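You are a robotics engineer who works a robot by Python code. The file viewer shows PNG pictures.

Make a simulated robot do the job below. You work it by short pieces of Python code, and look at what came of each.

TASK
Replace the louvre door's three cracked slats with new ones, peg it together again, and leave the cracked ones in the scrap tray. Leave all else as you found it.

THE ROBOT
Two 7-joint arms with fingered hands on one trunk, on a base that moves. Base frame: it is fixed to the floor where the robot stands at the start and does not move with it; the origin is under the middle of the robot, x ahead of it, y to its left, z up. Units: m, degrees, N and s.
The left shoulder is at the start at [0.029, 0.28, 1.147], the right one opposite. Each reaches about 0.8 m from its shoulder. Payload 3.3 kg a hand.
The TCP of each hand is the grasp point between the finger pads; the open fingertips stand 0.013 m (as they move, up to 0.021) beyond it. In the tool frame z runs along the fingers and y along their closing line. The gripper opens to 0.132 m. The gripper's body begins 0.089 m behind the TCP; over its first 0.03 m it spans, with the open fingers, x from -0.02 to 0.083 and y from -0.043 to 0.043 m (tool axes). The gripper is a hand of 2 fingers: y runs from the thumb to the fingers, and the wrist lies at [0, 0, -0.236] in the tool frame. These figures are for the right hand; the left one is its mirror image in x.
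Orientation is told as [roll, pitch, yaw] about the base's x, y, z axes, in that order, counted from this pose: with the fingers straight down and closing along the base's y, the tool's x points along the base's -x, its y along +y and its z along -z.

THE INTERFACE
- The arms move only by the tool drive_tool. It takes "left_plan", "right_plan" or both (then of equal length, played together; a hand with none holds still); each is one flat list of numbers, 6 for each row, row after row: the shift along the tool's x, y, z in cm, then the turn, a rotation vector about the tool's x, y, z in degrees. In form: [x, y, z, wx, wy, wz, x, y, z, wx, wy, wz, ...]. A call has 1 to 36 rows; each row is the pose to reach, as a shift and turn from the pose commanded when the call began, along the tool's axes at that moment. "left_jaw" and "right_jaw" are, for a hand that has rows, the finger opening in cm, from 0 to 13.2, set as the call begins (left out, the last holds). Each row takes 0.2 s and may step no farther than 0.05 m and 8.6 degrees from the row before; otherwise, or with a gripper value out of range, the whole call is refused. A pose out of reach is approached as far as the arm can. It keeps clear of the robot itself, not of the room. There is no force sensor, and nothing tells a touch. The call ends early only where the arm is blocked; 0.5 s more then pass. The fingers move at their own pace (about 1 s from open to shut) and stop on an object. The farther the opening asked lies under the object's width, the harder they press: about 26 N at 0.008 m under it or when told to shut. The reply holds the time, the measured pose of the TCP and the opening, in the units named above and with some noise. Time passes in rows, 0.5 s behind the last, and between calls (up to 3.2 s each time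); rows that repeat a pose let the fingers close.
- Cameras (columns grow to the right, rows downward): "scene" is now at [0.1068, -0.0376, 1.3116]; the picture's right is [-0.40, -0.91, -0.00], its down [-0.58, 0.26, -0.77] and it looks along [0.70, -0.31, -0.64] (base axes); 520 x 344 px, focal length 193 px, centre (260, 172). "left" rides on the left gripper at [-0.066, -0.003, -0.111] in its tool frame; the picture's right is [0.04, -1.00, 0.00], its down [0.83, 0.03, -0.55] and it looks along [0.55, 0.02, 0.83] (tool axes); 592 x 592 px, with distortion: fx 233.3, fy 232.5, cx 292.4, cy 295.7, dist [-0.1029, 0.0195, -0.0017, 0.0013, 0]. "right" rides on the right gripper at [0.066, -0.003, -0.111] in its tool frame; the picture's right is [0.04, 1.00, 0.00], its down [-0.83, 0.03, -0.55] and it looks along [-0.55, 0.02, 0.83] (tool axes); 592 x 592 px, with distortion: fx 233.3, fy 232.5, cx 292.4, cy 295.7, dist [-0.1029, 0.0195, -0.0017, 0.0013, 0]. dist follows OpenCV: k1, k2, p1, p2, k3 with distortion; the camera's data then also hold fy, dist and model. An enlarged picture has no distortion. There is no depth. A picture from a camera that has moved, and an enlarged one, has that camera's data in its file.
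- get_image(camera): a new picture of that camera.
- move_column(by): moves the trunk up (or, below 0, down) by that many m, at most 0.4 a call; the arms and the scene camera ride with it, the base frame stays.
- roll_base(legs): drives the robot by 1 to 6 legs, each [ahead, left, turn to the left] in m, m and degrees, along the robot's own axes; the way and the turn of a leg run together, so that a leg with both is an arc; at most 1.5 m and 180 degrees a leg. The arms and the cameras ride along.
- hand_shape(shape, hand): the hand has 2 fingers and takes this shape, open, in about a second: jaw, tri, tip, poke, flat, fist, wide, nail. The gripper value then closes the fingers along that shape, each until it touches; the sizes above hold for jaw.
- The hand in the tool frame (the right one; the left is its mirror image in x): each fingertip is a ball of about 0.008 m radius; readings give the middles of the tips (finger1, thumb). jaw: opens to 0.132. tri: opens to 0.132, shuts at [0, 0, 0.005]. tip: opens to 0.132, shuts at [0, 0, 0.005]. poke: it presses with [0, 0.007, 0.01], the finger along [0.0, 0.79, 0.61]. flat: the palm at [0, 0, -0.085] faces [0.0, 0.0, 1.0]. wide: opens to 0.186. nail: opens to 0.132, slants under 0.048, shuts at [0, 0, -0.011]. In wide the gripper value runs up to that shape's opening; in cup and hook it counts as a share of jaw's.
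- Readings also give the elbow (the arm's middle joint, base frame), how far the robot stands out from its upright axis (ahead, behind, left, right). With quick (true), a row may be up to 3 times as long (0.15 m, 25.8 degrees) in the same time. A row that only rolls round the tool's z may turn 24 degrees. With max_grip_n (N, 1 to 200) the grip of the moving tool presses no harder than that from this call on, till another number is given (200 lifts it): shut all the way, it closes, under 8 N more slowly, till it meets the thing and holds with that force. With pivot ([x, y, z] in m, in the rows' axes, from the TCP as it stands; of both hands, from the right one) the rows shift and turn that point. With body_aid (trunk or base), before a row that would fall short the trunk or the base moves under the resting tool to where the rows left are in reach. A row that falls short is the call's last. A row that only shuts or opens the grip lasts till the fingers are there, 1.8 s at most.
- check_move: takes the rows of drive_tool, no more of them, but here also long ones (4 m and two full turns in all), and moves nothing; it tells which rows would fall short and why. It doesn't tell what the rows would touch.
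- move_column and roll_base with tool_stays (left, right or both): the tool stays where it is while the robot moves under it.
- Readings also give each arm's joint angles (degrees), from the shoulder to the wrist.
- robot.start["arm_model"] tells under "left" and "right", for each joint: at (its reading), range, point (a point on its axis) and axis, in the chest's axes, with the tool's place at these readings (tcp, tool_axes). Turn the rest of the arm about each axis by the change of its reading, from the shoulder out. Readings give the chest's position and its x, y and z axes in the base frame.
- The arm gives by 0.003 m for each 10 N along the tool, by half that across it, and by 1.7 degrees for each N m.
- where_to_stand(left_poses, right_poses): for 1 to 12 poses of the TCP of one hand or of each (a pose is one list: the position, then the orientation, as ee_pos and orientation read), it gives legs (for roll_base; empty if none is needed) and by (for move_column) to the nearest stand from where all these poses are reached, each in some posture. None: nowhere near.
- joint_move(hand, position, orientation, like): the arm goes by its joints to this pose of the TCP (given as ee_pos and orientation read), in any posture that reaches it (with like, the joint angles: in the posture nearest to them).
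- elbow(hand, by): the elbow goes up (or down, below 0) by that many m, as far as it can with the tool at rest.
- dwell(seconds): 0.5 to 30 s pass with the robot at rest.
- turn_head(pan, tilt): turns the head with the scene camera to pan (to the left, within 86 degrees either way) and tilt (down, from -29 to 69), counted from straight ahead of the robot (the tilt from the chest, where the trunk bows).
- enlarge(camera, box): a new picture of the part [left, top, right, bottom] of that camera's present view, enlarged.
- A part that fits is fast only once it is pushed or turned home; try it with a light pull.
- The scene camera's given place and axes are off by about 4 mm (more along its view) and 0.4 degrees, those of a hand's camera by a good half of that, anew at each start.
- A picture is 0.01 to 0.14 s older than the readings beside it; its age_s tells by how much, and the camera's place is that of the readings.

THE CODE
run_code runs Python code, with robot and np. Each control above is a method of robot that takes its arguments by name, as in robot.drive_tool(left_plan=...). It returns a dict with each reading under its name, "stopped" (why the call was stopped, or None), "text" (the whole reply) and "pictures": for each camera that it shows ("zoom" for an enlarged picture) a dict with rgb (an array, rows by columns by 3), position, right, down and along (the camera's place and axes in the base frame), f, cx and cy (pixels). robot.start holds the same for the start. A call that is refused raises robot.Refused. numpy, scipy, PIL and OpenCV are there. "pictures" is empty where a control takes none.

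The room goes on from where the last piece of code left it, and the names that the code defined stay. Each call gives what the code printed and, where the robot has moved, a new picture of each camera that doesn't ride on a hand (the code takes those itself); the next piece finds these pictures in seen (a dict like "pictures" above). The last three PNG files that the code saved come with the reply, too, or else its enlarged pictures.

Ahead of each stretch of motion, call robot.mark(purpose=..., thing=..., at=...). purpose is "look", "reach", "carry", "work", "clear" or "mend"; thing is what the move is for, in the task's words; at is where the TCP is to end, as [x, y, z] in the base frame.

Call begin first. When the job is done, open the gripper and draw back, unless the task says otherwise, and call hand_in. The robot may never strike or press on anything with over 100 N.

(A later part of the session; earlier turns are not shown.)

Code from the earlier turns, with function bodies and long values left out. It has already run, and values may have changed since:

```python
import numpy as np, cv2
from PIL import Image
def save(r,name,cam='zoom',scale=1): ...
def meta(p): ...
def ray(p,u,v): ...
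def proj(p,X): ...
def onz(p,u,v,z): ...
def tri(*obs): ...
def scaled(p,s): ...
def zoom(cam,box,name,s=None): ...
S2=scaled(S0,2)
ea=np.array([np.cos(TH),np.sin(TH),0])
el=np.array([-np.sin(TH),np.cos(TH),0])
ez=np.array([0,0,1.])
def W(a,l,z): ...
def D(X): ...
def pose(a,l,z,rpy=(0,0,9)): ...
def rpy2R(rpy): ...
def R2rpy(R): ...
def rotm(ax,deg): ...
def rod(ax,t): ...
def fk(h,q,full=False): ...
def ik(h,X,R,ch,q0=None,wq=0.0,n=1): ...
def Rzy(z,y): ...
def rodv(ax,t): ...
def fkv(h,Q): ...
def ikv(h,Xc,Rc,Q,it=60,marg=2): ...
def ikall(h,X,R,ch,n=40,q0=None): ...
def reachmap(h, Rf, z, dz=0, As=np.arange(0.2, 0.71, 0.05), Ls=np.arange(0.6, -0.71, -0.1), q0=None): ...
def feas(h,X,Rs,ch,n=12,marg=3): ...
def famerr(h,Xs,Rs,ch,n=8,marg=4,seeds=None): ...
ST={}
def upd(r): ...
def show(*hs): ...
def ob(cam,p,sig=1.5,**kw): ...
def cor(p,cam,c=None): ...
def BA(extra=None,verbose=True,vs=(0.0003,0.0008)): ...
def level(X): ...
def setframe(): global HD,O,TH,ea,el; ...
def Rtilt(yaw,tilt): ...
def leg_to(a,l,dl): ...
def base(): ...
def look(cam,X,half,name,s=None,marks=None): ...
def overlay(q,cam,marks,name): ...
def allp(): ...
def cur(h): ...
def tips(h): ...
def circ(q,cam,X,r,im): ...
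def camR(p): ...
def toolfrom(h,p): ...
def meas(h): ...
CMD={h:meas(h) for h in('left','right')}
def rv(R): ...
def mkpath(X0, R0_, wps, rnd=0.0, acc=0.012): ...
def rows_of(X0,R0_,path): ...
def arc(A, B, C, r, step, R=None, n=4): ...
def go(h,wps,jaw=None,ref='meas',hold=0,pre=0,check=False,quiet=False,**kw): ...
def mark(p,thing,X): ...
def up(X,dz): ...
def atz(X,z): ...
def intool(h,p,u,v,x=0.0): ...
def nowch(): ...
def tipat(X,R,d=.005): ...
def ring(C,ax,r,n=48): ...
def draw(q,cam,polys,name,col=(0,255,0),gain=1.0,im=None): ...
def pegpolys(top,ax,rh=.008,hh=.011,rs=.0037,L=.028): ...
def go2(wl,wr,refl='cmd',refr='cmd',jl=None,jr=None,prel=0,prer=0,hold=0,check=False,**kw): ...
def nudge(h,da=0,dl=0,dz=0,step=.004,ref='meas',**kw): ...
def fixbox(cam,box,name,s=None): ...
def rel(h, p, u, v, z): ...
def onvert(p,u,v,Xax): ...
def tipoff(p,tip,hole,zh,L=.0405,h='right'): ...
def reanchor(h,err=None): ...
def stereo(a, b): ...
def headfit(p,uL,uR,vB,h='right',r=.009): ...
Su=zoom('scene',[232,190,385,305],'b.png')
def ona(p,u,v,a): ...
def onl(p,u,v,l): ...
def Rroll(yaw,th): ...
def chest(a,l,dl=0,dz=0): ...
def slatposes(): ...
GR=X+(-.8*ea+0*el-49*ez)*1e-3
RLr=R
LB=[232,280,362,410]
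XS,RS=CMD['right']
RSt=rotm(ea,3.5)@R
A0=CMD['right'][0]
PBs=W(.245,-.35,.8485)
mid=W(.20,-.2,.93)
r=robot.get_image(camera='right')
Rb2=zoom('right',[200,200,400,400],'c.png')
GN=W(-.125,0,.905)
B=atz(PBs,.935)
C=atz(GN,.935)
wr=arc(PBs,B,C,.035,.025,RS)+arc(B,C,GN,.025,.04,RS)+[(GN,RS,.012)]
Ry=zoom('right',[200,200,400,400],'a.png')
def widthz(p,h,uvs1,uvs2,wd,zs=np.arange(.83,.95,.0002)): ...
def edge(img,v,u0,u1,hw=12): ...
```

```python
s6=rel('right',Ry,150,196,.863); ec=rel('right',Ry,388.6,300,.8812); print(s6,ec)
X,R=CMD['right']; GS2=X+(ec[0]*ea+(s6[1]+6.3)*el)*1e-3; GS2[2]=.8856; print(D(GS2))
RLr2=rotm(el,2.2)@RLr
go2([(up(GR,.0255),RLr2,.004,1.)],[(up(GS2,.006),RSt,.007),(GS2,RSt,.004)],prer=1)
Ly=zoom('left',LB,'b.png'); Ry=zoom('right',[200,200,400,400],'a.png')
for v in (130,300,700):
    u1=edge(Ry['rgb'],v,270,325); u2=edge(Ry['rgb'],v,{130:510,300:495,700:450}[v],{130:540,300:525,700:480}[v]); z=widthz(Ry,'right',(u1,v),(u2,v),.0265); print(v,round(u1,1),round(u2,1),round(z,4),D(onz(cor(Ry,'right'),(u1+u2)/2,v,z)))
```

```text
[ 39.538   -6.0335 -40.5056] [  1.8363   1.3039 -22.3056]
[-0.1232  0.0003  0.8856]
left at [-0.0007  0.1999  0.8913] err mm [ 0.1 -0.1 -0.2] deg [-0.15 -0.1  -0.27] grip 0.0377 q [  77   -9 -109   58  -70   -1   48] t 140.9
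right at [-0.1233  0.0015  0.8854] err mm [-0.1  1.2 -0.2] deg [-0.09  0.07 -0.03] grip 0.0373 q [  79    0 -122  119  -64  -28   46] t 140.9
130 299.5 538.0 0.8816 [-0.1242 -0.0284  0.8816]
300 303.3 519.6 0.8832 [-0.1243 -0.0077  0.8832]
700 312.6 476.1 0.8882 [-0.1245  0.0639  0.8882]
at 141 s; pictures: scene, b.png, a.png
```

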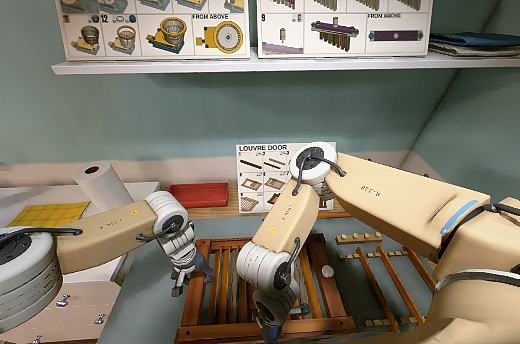

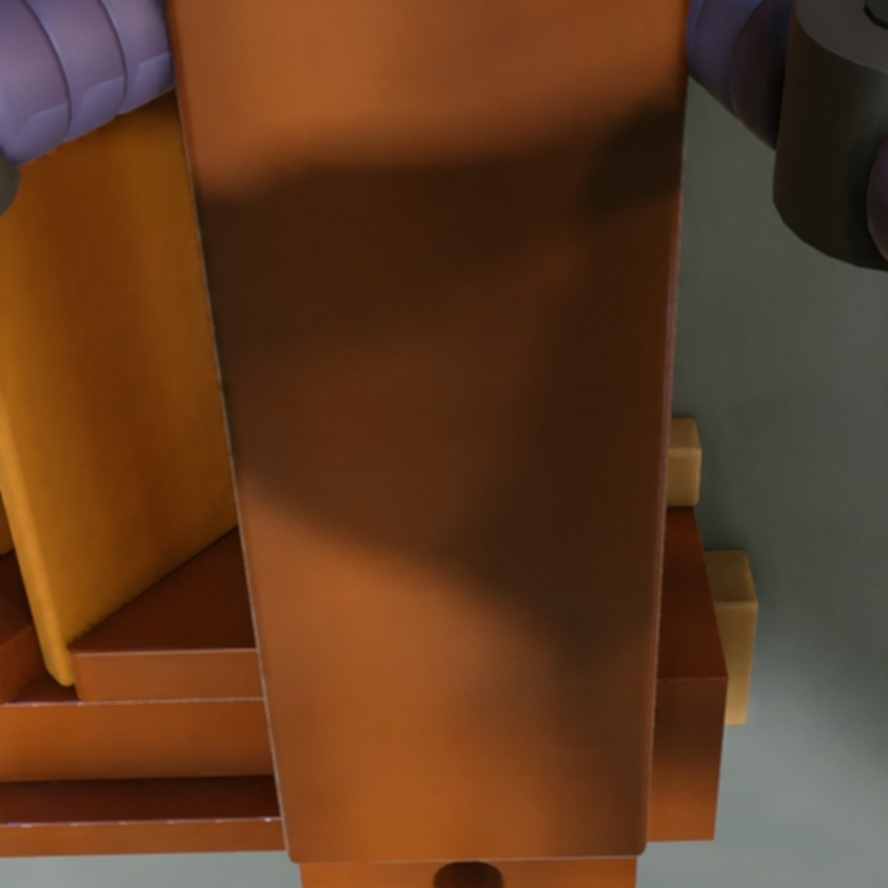

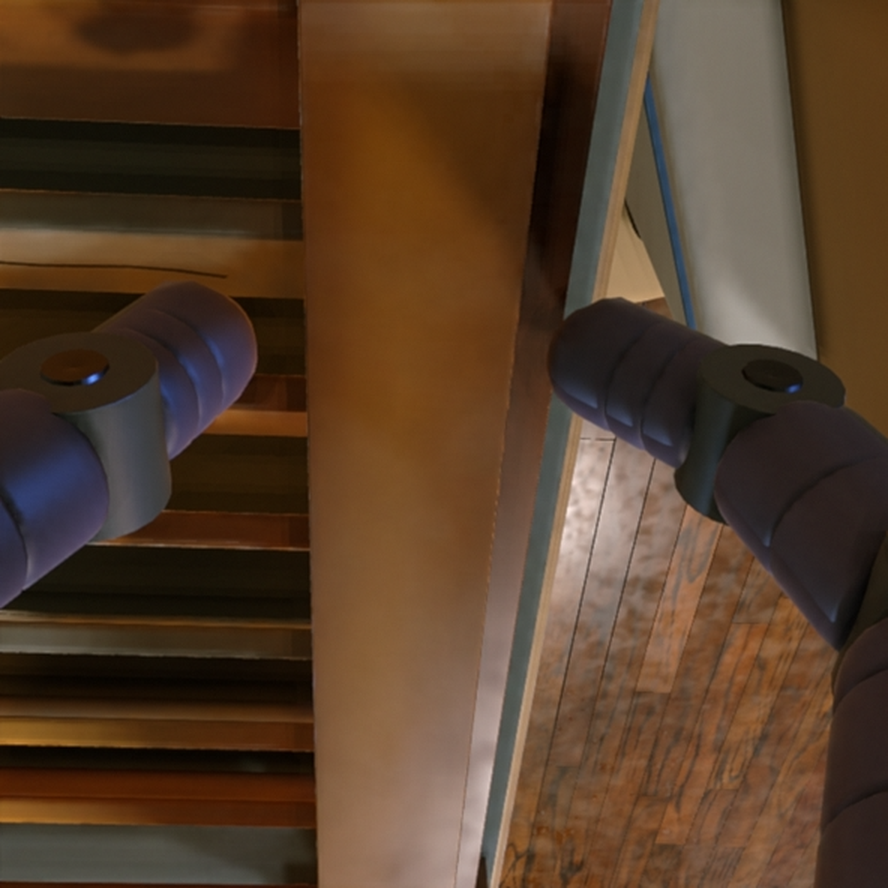

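```python
X,R=CMD['right']; GS2=X-ea*.0009
go('right',[(GS2,R,.003)],jaw=0,ref='cmd',max_grip_n=18)
go('right',[],jaw=0,ref='cmd',hold=1); print(ST['right_fingertips'])
Ry=zoom('right',[200,200,400,400],'b.png')
mark('carry','near cover strip to the battens',W(.196,-.33,.85))
go('right',[(up(GS2,.012),RSt,.004),(up(GS2,.045),RS,.01)],ref='cmd'); print(ST['right_fingertips'])
Ry=zoom('right',[200,200,400,400],'a.png'); Ly=zoom('left',LB,'c.png')
```

```text
right at [-0.1243  0.0008  0.8841] err mm [-0.2  0.5 -1.5] deg [-0.08  0.07 -0.07] grip 0.0211 q [  78    0 -123  119  -64  -28   46] t 142.2
right at [-0.1242  0.0008  0.8841] err mm [-0.2  0.5 -1.5] deg [-0.07  0.05 -0.06] grip 0.0212 q [  78    0 -123  119  -64  -28   46] t 142.9
[[0.0001, 0.0191, 0.005], [-0.0006, -0.0186, 0.0041]]
right at [-0.1224  0.0001  0.9302] err mm [ 1.7 -0.2 -0.4] deg [ 0.11  0.01 -0.1 ] grip 0.0212 q [  86   -3 -118  124  -69  -18   56] t 144.7
[[0.0001, 0.0191, 0.005], [-0.0006, -0.0186, 0.0041]]
at 145 s; pictures: scene, b.png, a.png, c.png
```

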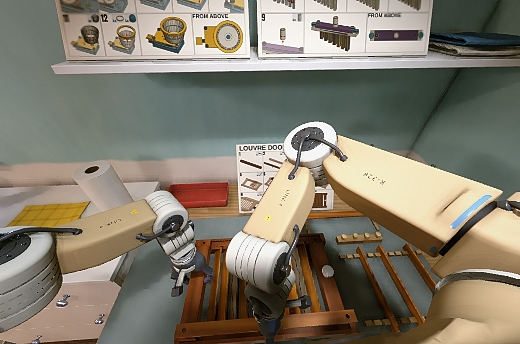

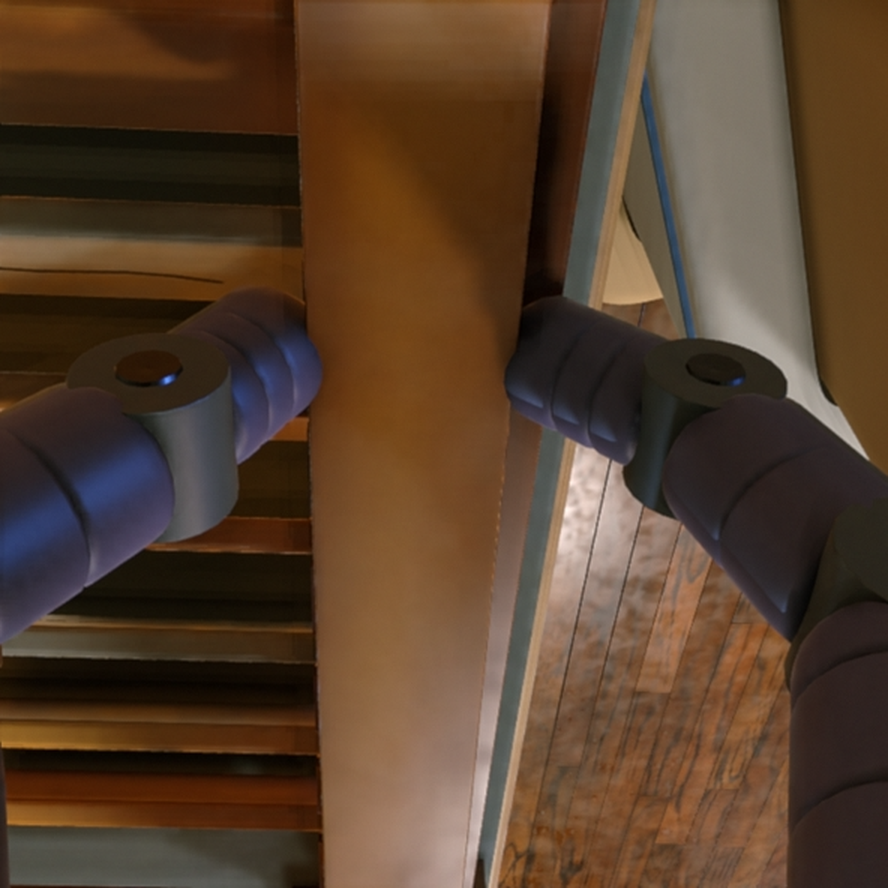

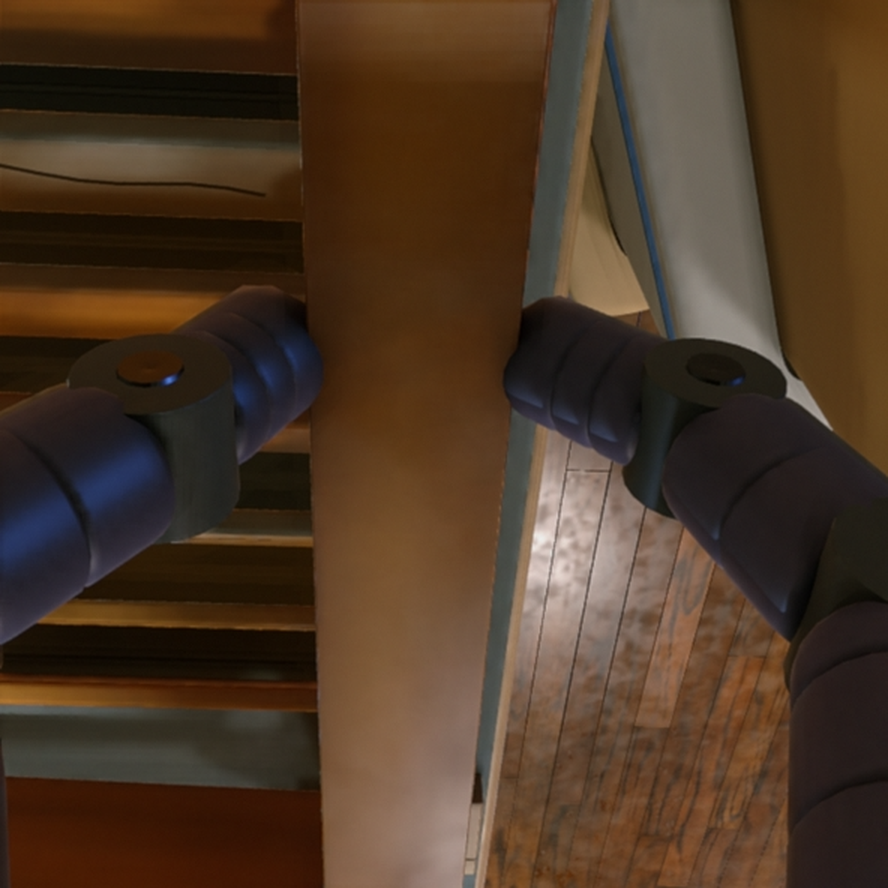

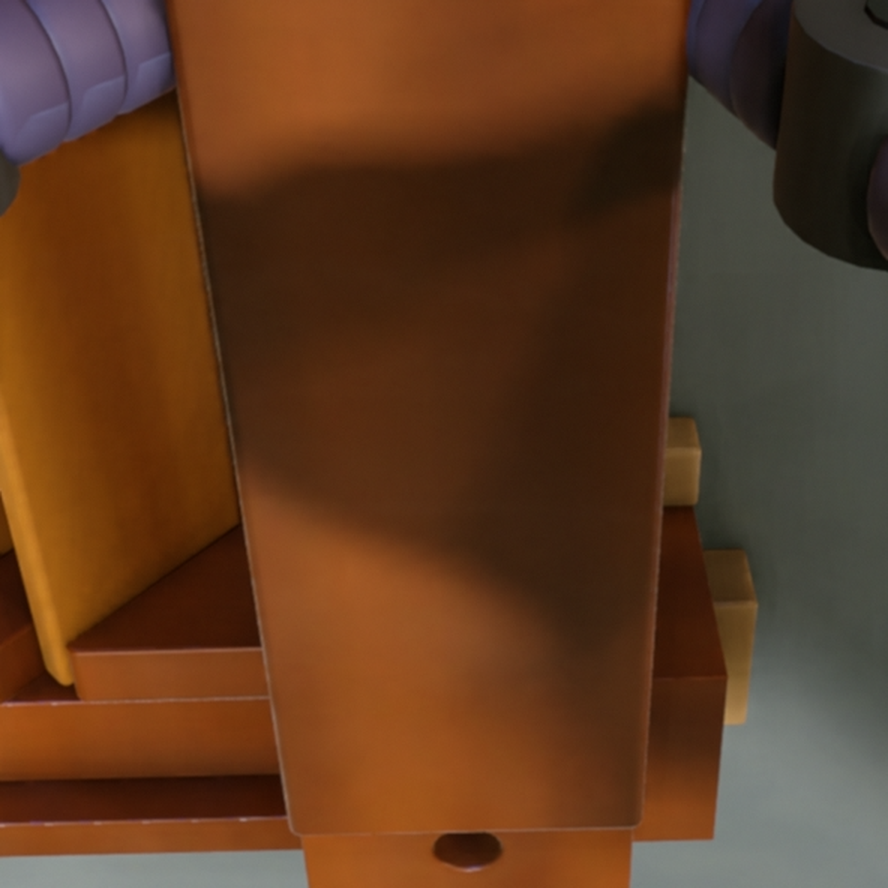

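```python
mark('carry','left rail back into its pockets',GR)
GRb=GR-el*.0005
go('left',[(up(GRb,.021),RLr,.003,1.),(up(GRb,.008),RLr,.003)],ref='cmd')
Lz=zoom('left',LB,'a.png'); Sy=zoom('scene',[165,230,290,344],'b.png')
```

```text
left at [-0.0005  0.2002  0.8747] err mm [0.3 0.7 0.7] deg [-0.36  0.01 -0.02] grip 0.0378 q [  75   -8 -110   60  -67   -4   48] t 146.4
at 146 s; pictures: scene, a.png, b.png
```

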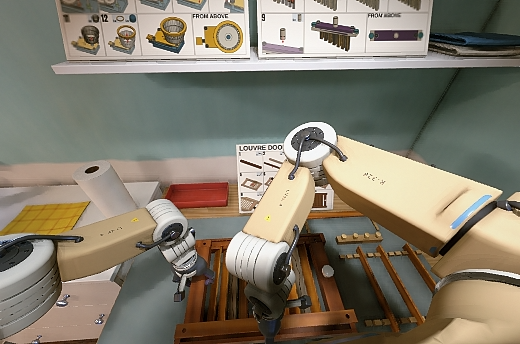

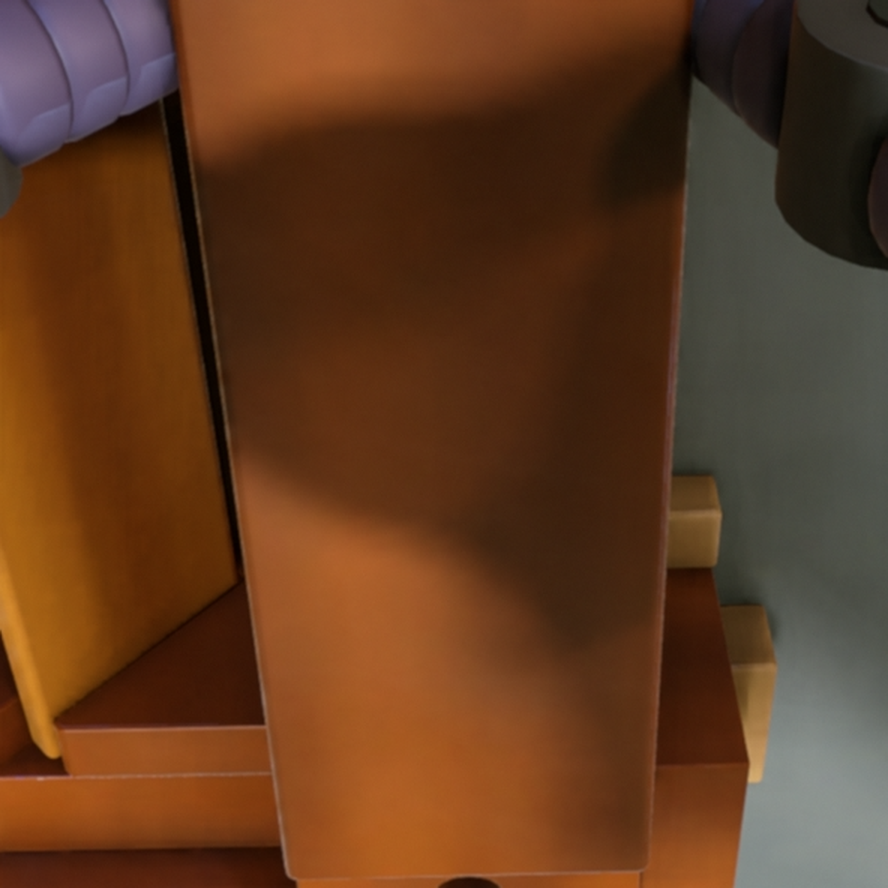

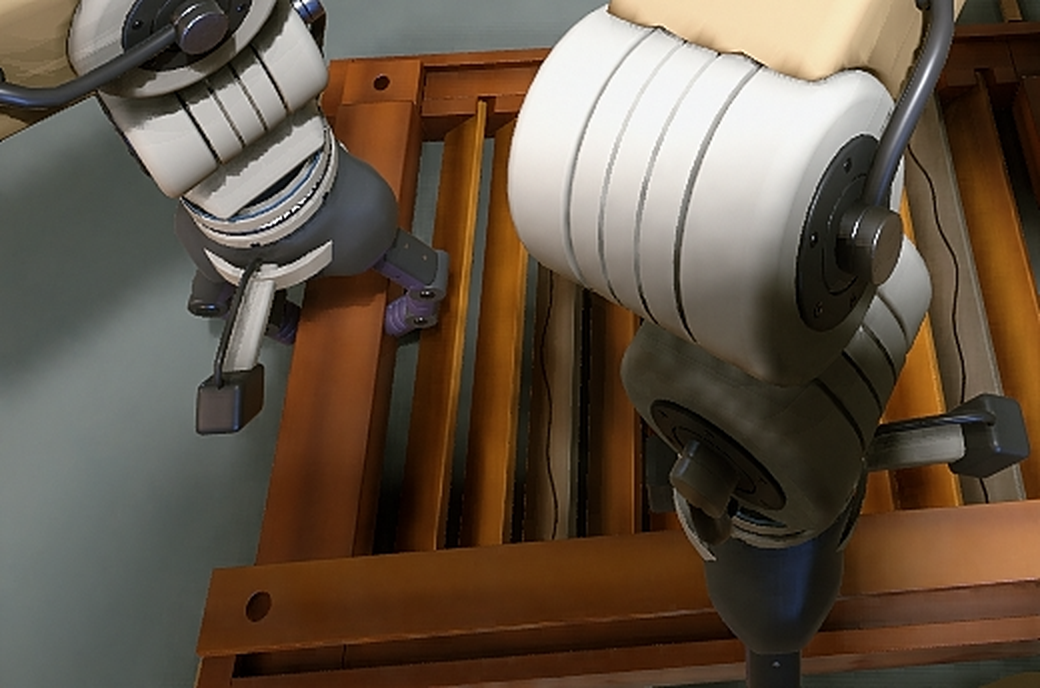

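```python
Lz2=zoom('left',[240,350,360,470],'a.png'); Sy2=look('scene',W(.125,.2,.875),16,'b.png'); Sy3=look('scene',W(-.125,.2,.875),20,'c.png')
```

```text
at 146 s; pictures: a.png, b.png, c.png
```

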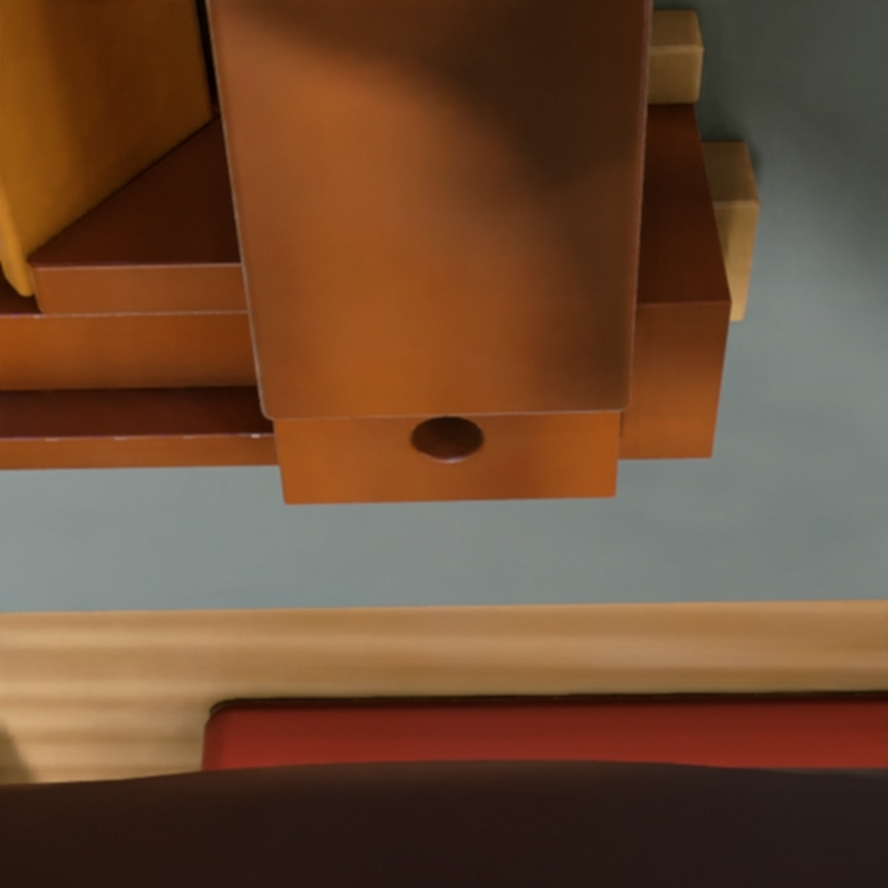

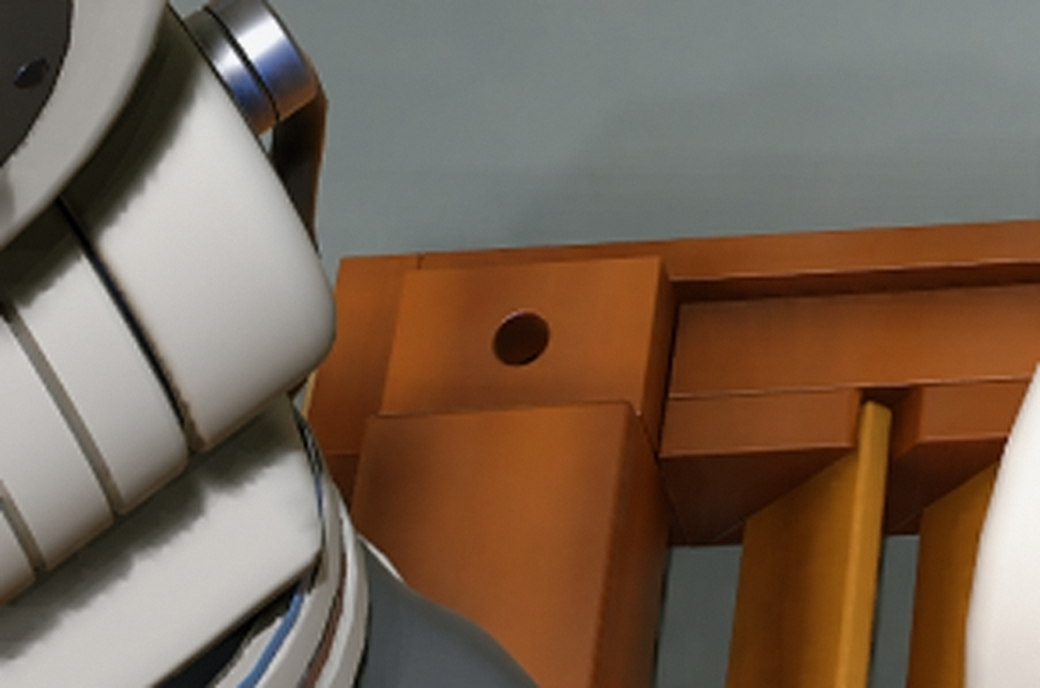

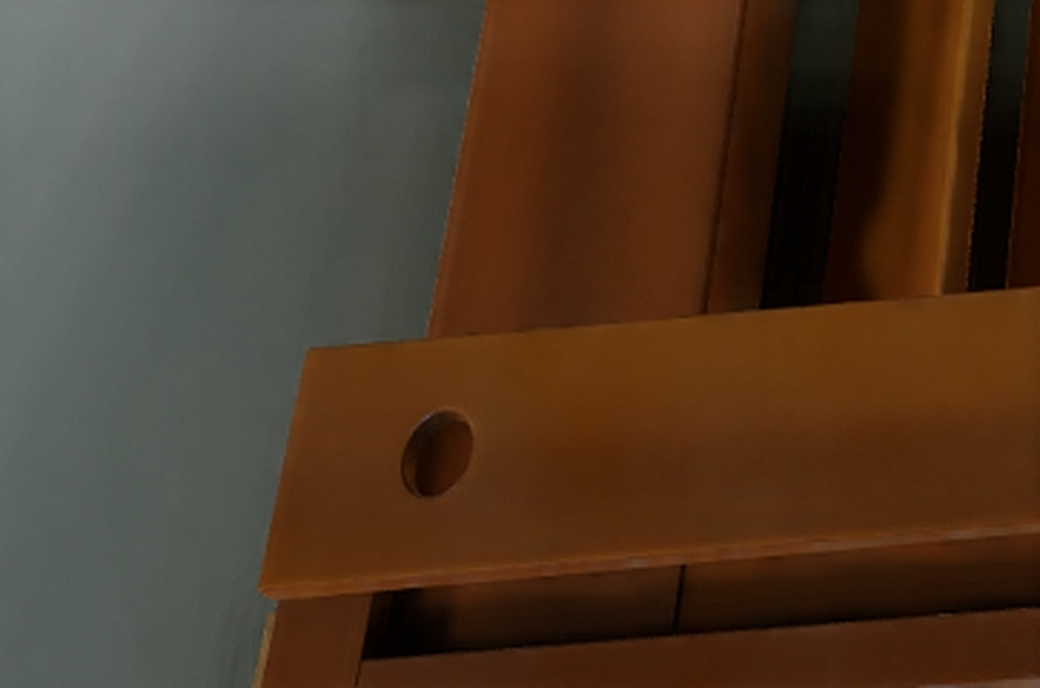

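```python
mark('mend','seat the left rail in its pockets',GR)
RLr3=rotm(ez,-.45)@RLr; GRc=GRb-el*.0004
go('left',[(up(GRc,.010),RLr3,.002,.3),(up(GRc,.007),RLr3,.002)],ref='cmd')
Lz=zoom('left',LB,'a.png'); Sy2=look('scene',W(.125,.2,.875),16,'b.png')
```

```text
left at [-0.002   0.1985  0.8743] err mm [-1.2 -0.6  1.3] deg [-0.38  0.03 -0.1 ] grip 0.0378 q [  75   -8 -110   60  -67   -4   48] t 147.4
at 147 s; pictures: scene, a.png, b.png
```

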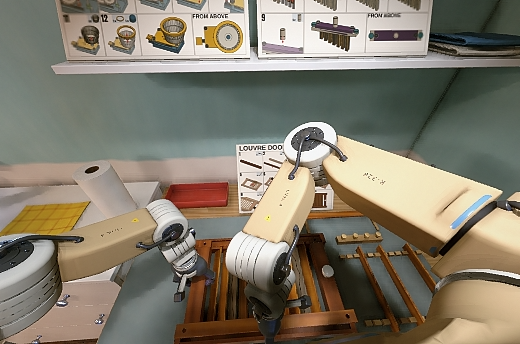

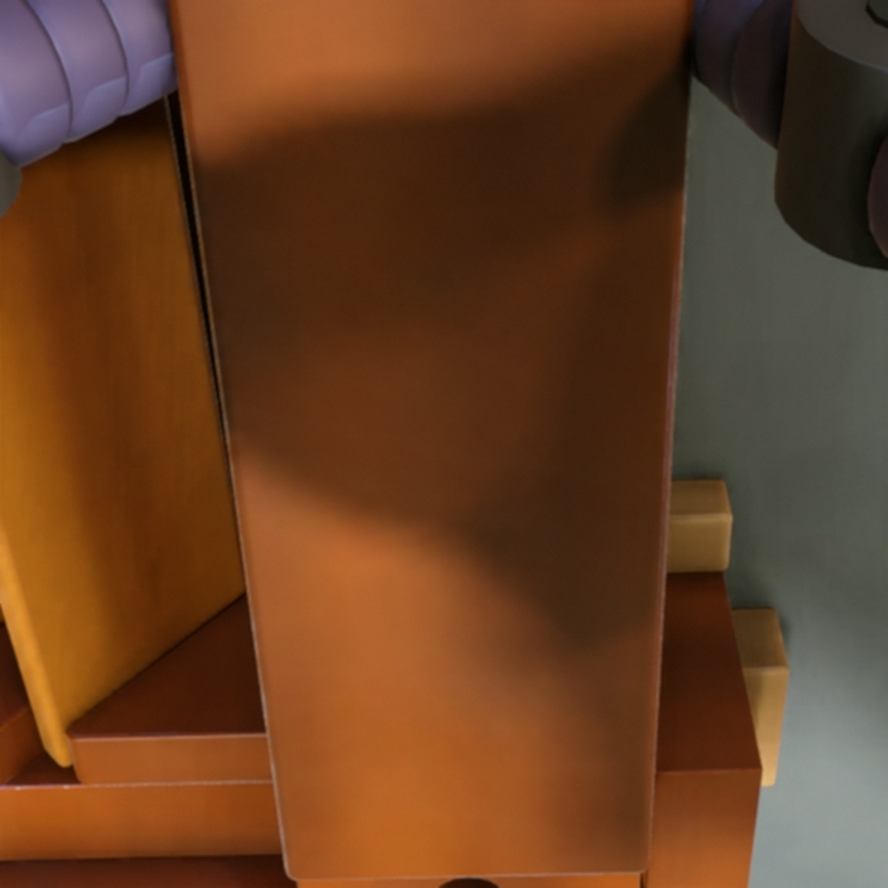

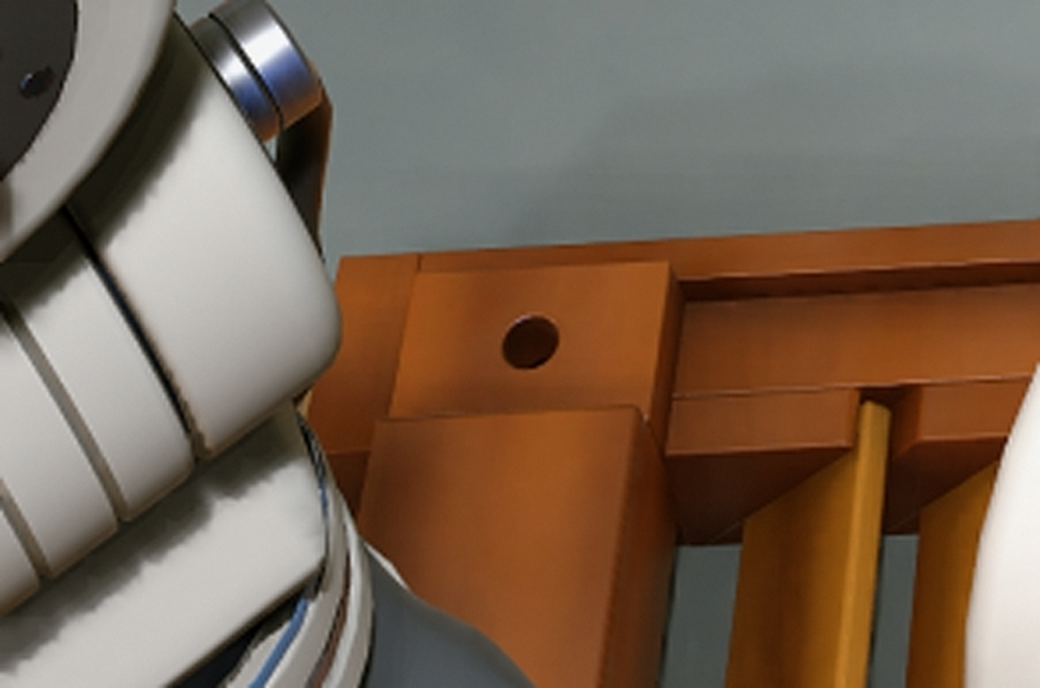

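```python
pl=cor(Lz,'left'); ps=cor(Sy2,'scene')
for n,o in [('rail far R',((pl,287,878),(ps,637,405))),('rail far L',((pl,650,872),(ps,375,421))),('tooth tip',((pl,73,738),(ps,853,446))),('tooth back',((pl,78,783),(ps,860,388))),('endblock',((pl,760,768),(ps,300,457)))]:
    X,e=tri(*o); print(n,D(X),e)
Sy3=look('scene',W(0,.2,.875),62,'c.png')
r=robot.get_image(camera='left'); Lf=scaled(r['pictures']['left'],1.5); Image.fromarray(Lf['rgb']).save('a.png')
Rf=zoom('right',[230,380,390,480],'b.png')
```

```text
rail far R [0.1074 0.1762 0.8869] [0.0003, 0.0003]
rail far L [0.1074 0.2186 0.8869] [0.0001, 0.0001]
tooth tip [0.111  0.1451 0.8646] [0.0004, 0.0004]
tooth back [0.1207 0.1445 0.8651] [0.0, 0.0]
endblock [0.1101 0.2344 0.8722] [0.0, 0.0]
at 147 s; pictures: c.png, a.png, b.png
```

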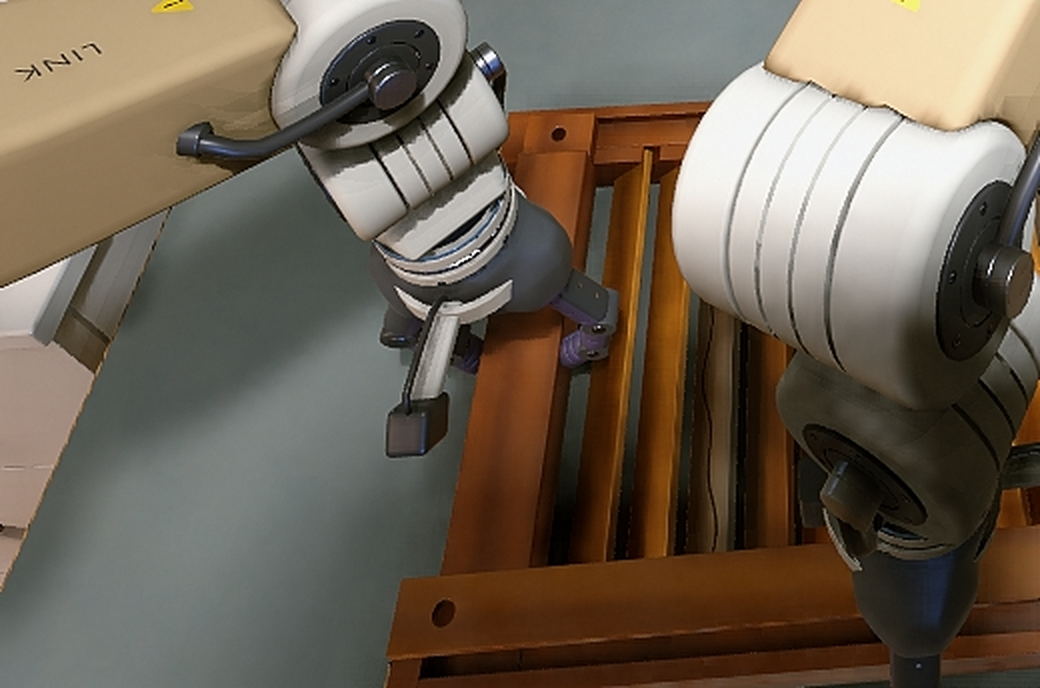

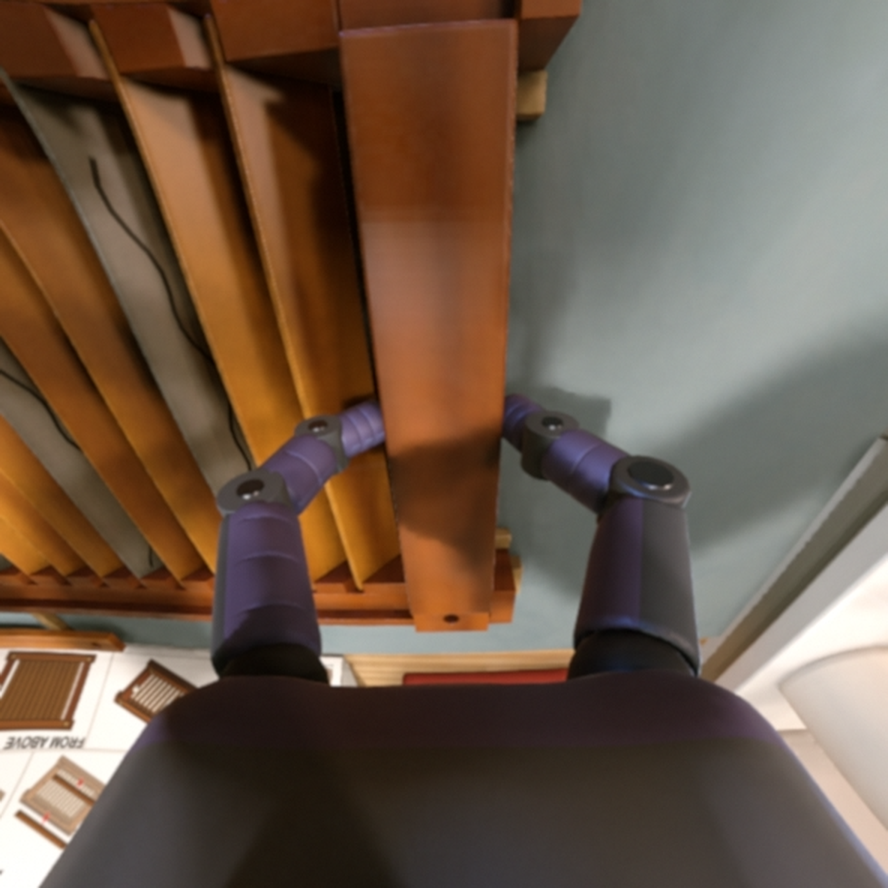

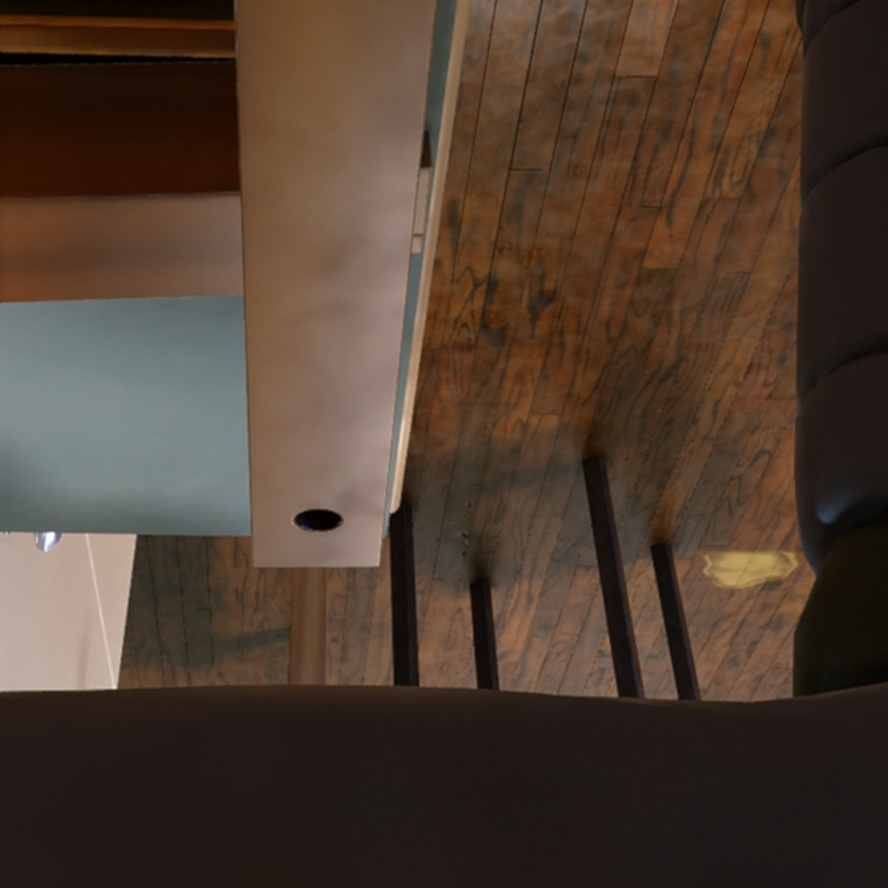

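```python
GRd=GRb+el*.0001-ea*.0004; RLr4=rotm(ez,-.2)@RLr
go('left',[(up(GRd,.012),RLr4,.002,.3)],ref='cmd')
Lz=zoom('left',LB,'a.png'); Sy2=look('scene',W(.125,.2,.875),16,'b.png'); Ln_=zoom('left',[200,0,400,120],'c.png')
```

```text
left at [-0.0009  0.201   0.8785] err mm [0.3 1.4 0.5] deg [-0.34  0.   -0.31] grip 0.0378 q [  76   -8 -109   61  -68   -4   49] t 148.4
at 148 s; pictures: scene, a.png, b.png, c.png
```

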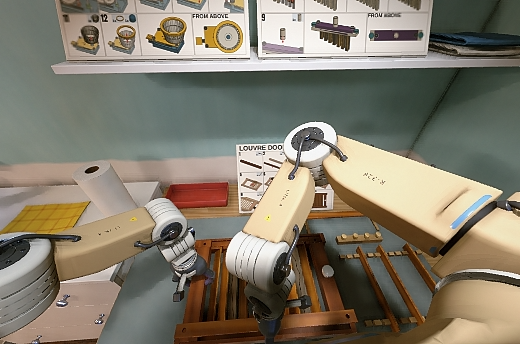

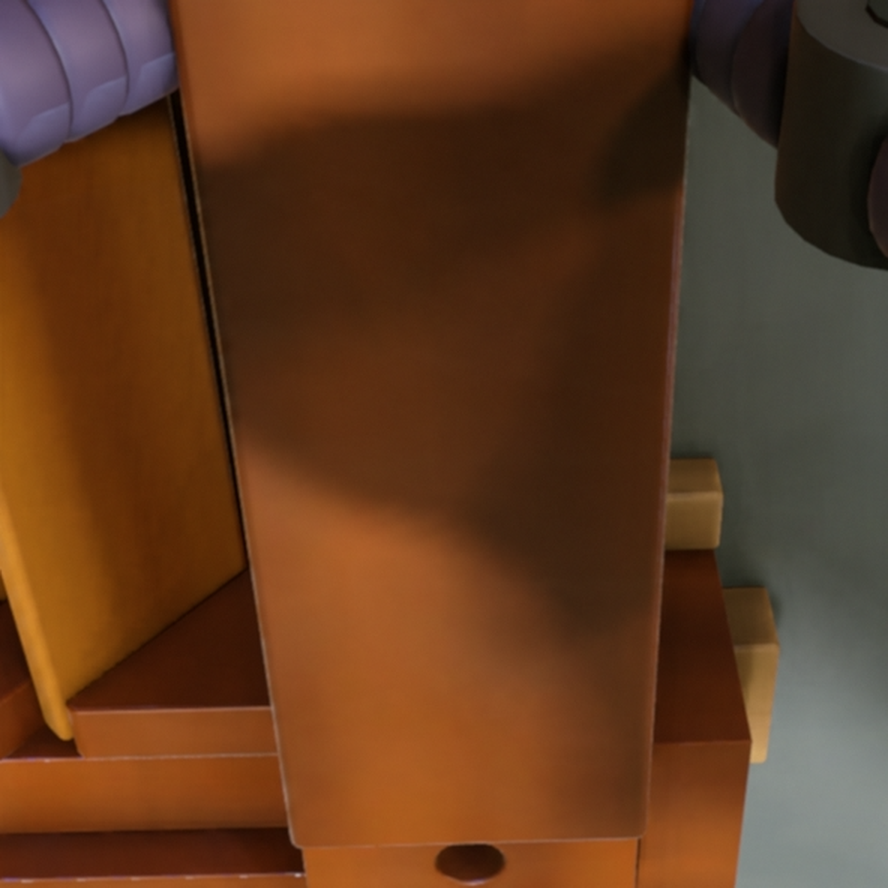

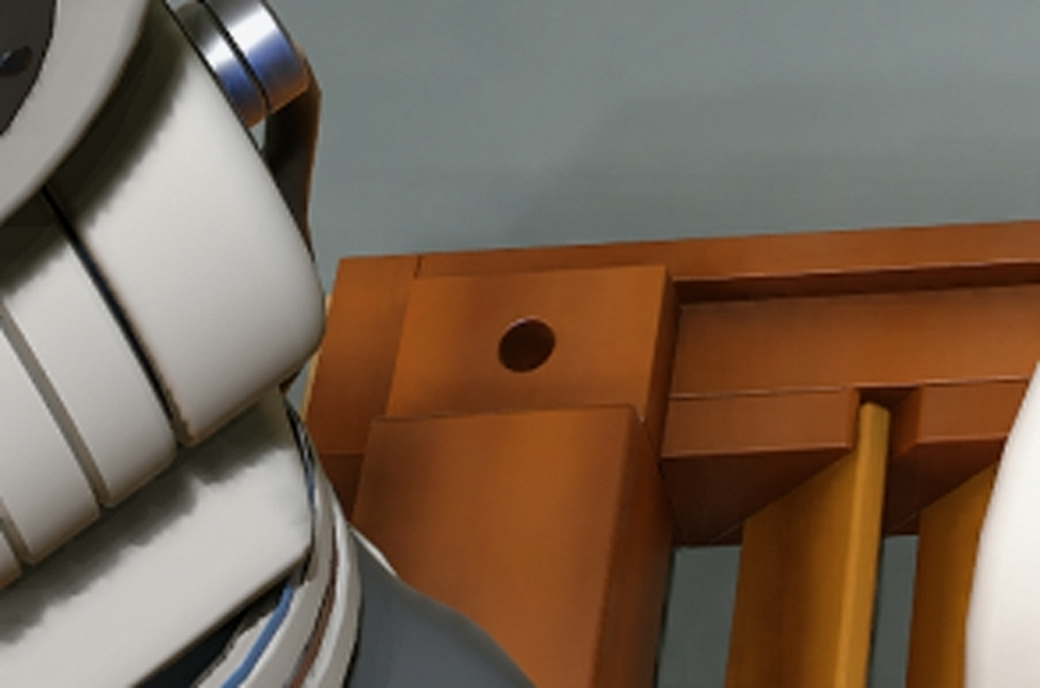

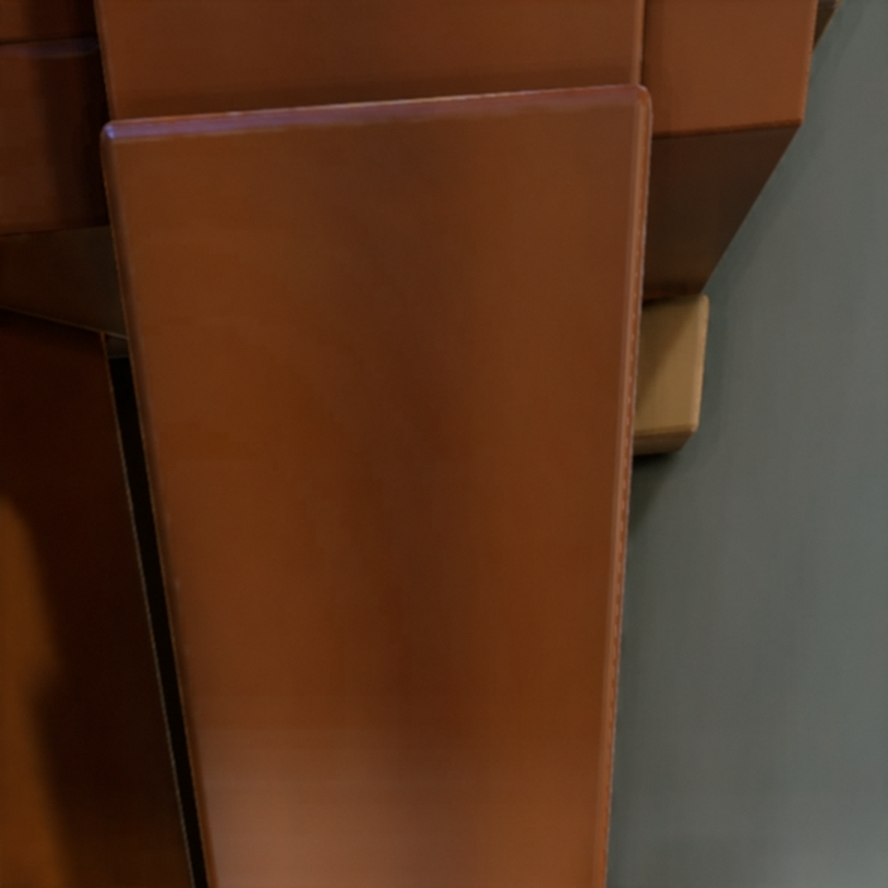

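```python
print(D(CMD['left'][0]),D(CMD['right'][0]), D(GR))
p1=zoom('left',LB,'a.png')
p2=look('scene',W(0,.2,.875),60,'b.png')
```

```text
[-0.0012  0.1996  0.878 ] [-0.1241  0.0003  0.9306] [-0.0008  0.2     0.866 ]
at 148 s; pictures: a.png, b.png
```

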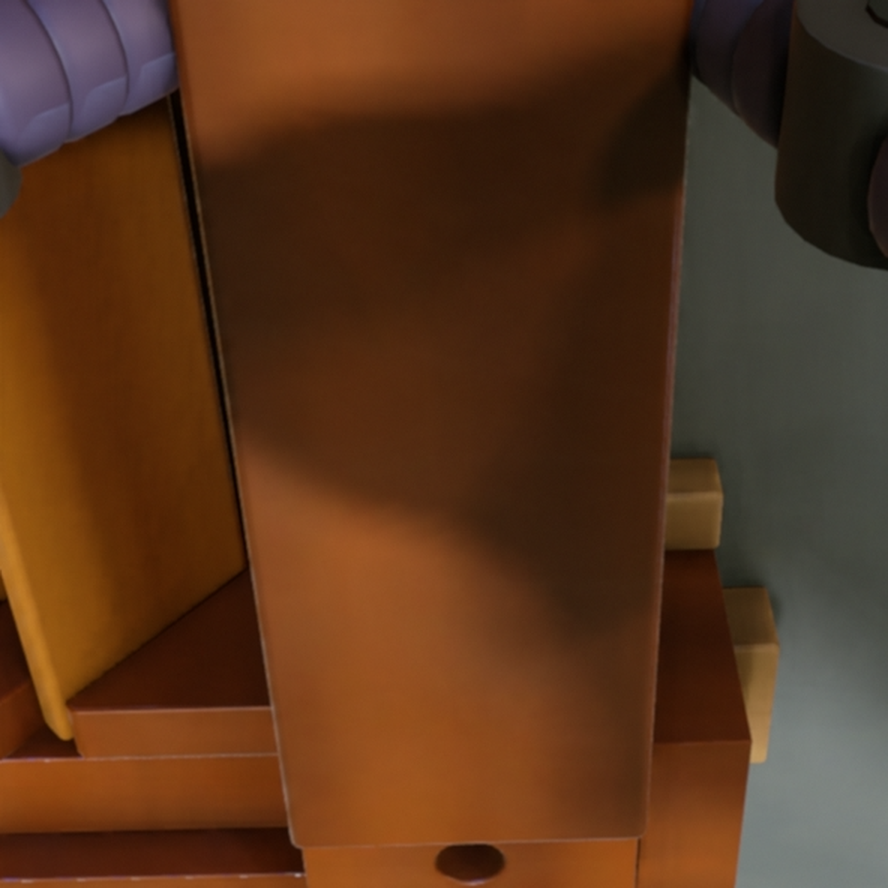

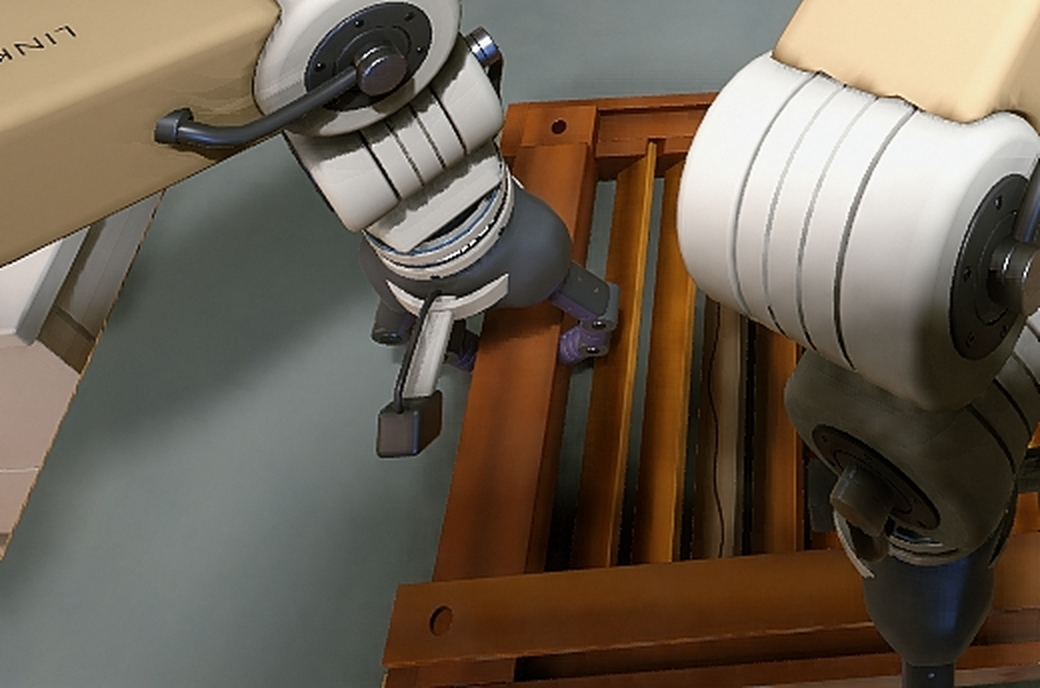

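```python
mark('mend','left rail of the door',GR)
Xt=GRd-0.0006*ea
r=go('left',[(up(Xt,.012),RLr4,.002),(up(Xt,.006),RLr4,.0015)],ref='cmd',hold=1)
p1=zoom('left',LB,'a.png')
p2=look('scene',W(.11,.2,.875),28,'b.png')
```

```text
left at [0.     0.2007 0.8716] err mm [ 1.8  1.1 -0.4] deg [-0.34  0.05 -0.23] grip 0.0378 q [  75   -8 -110   60  -67   -4   48] t 149.7
at 150 s; pictures: scene, a.png, b.png
```

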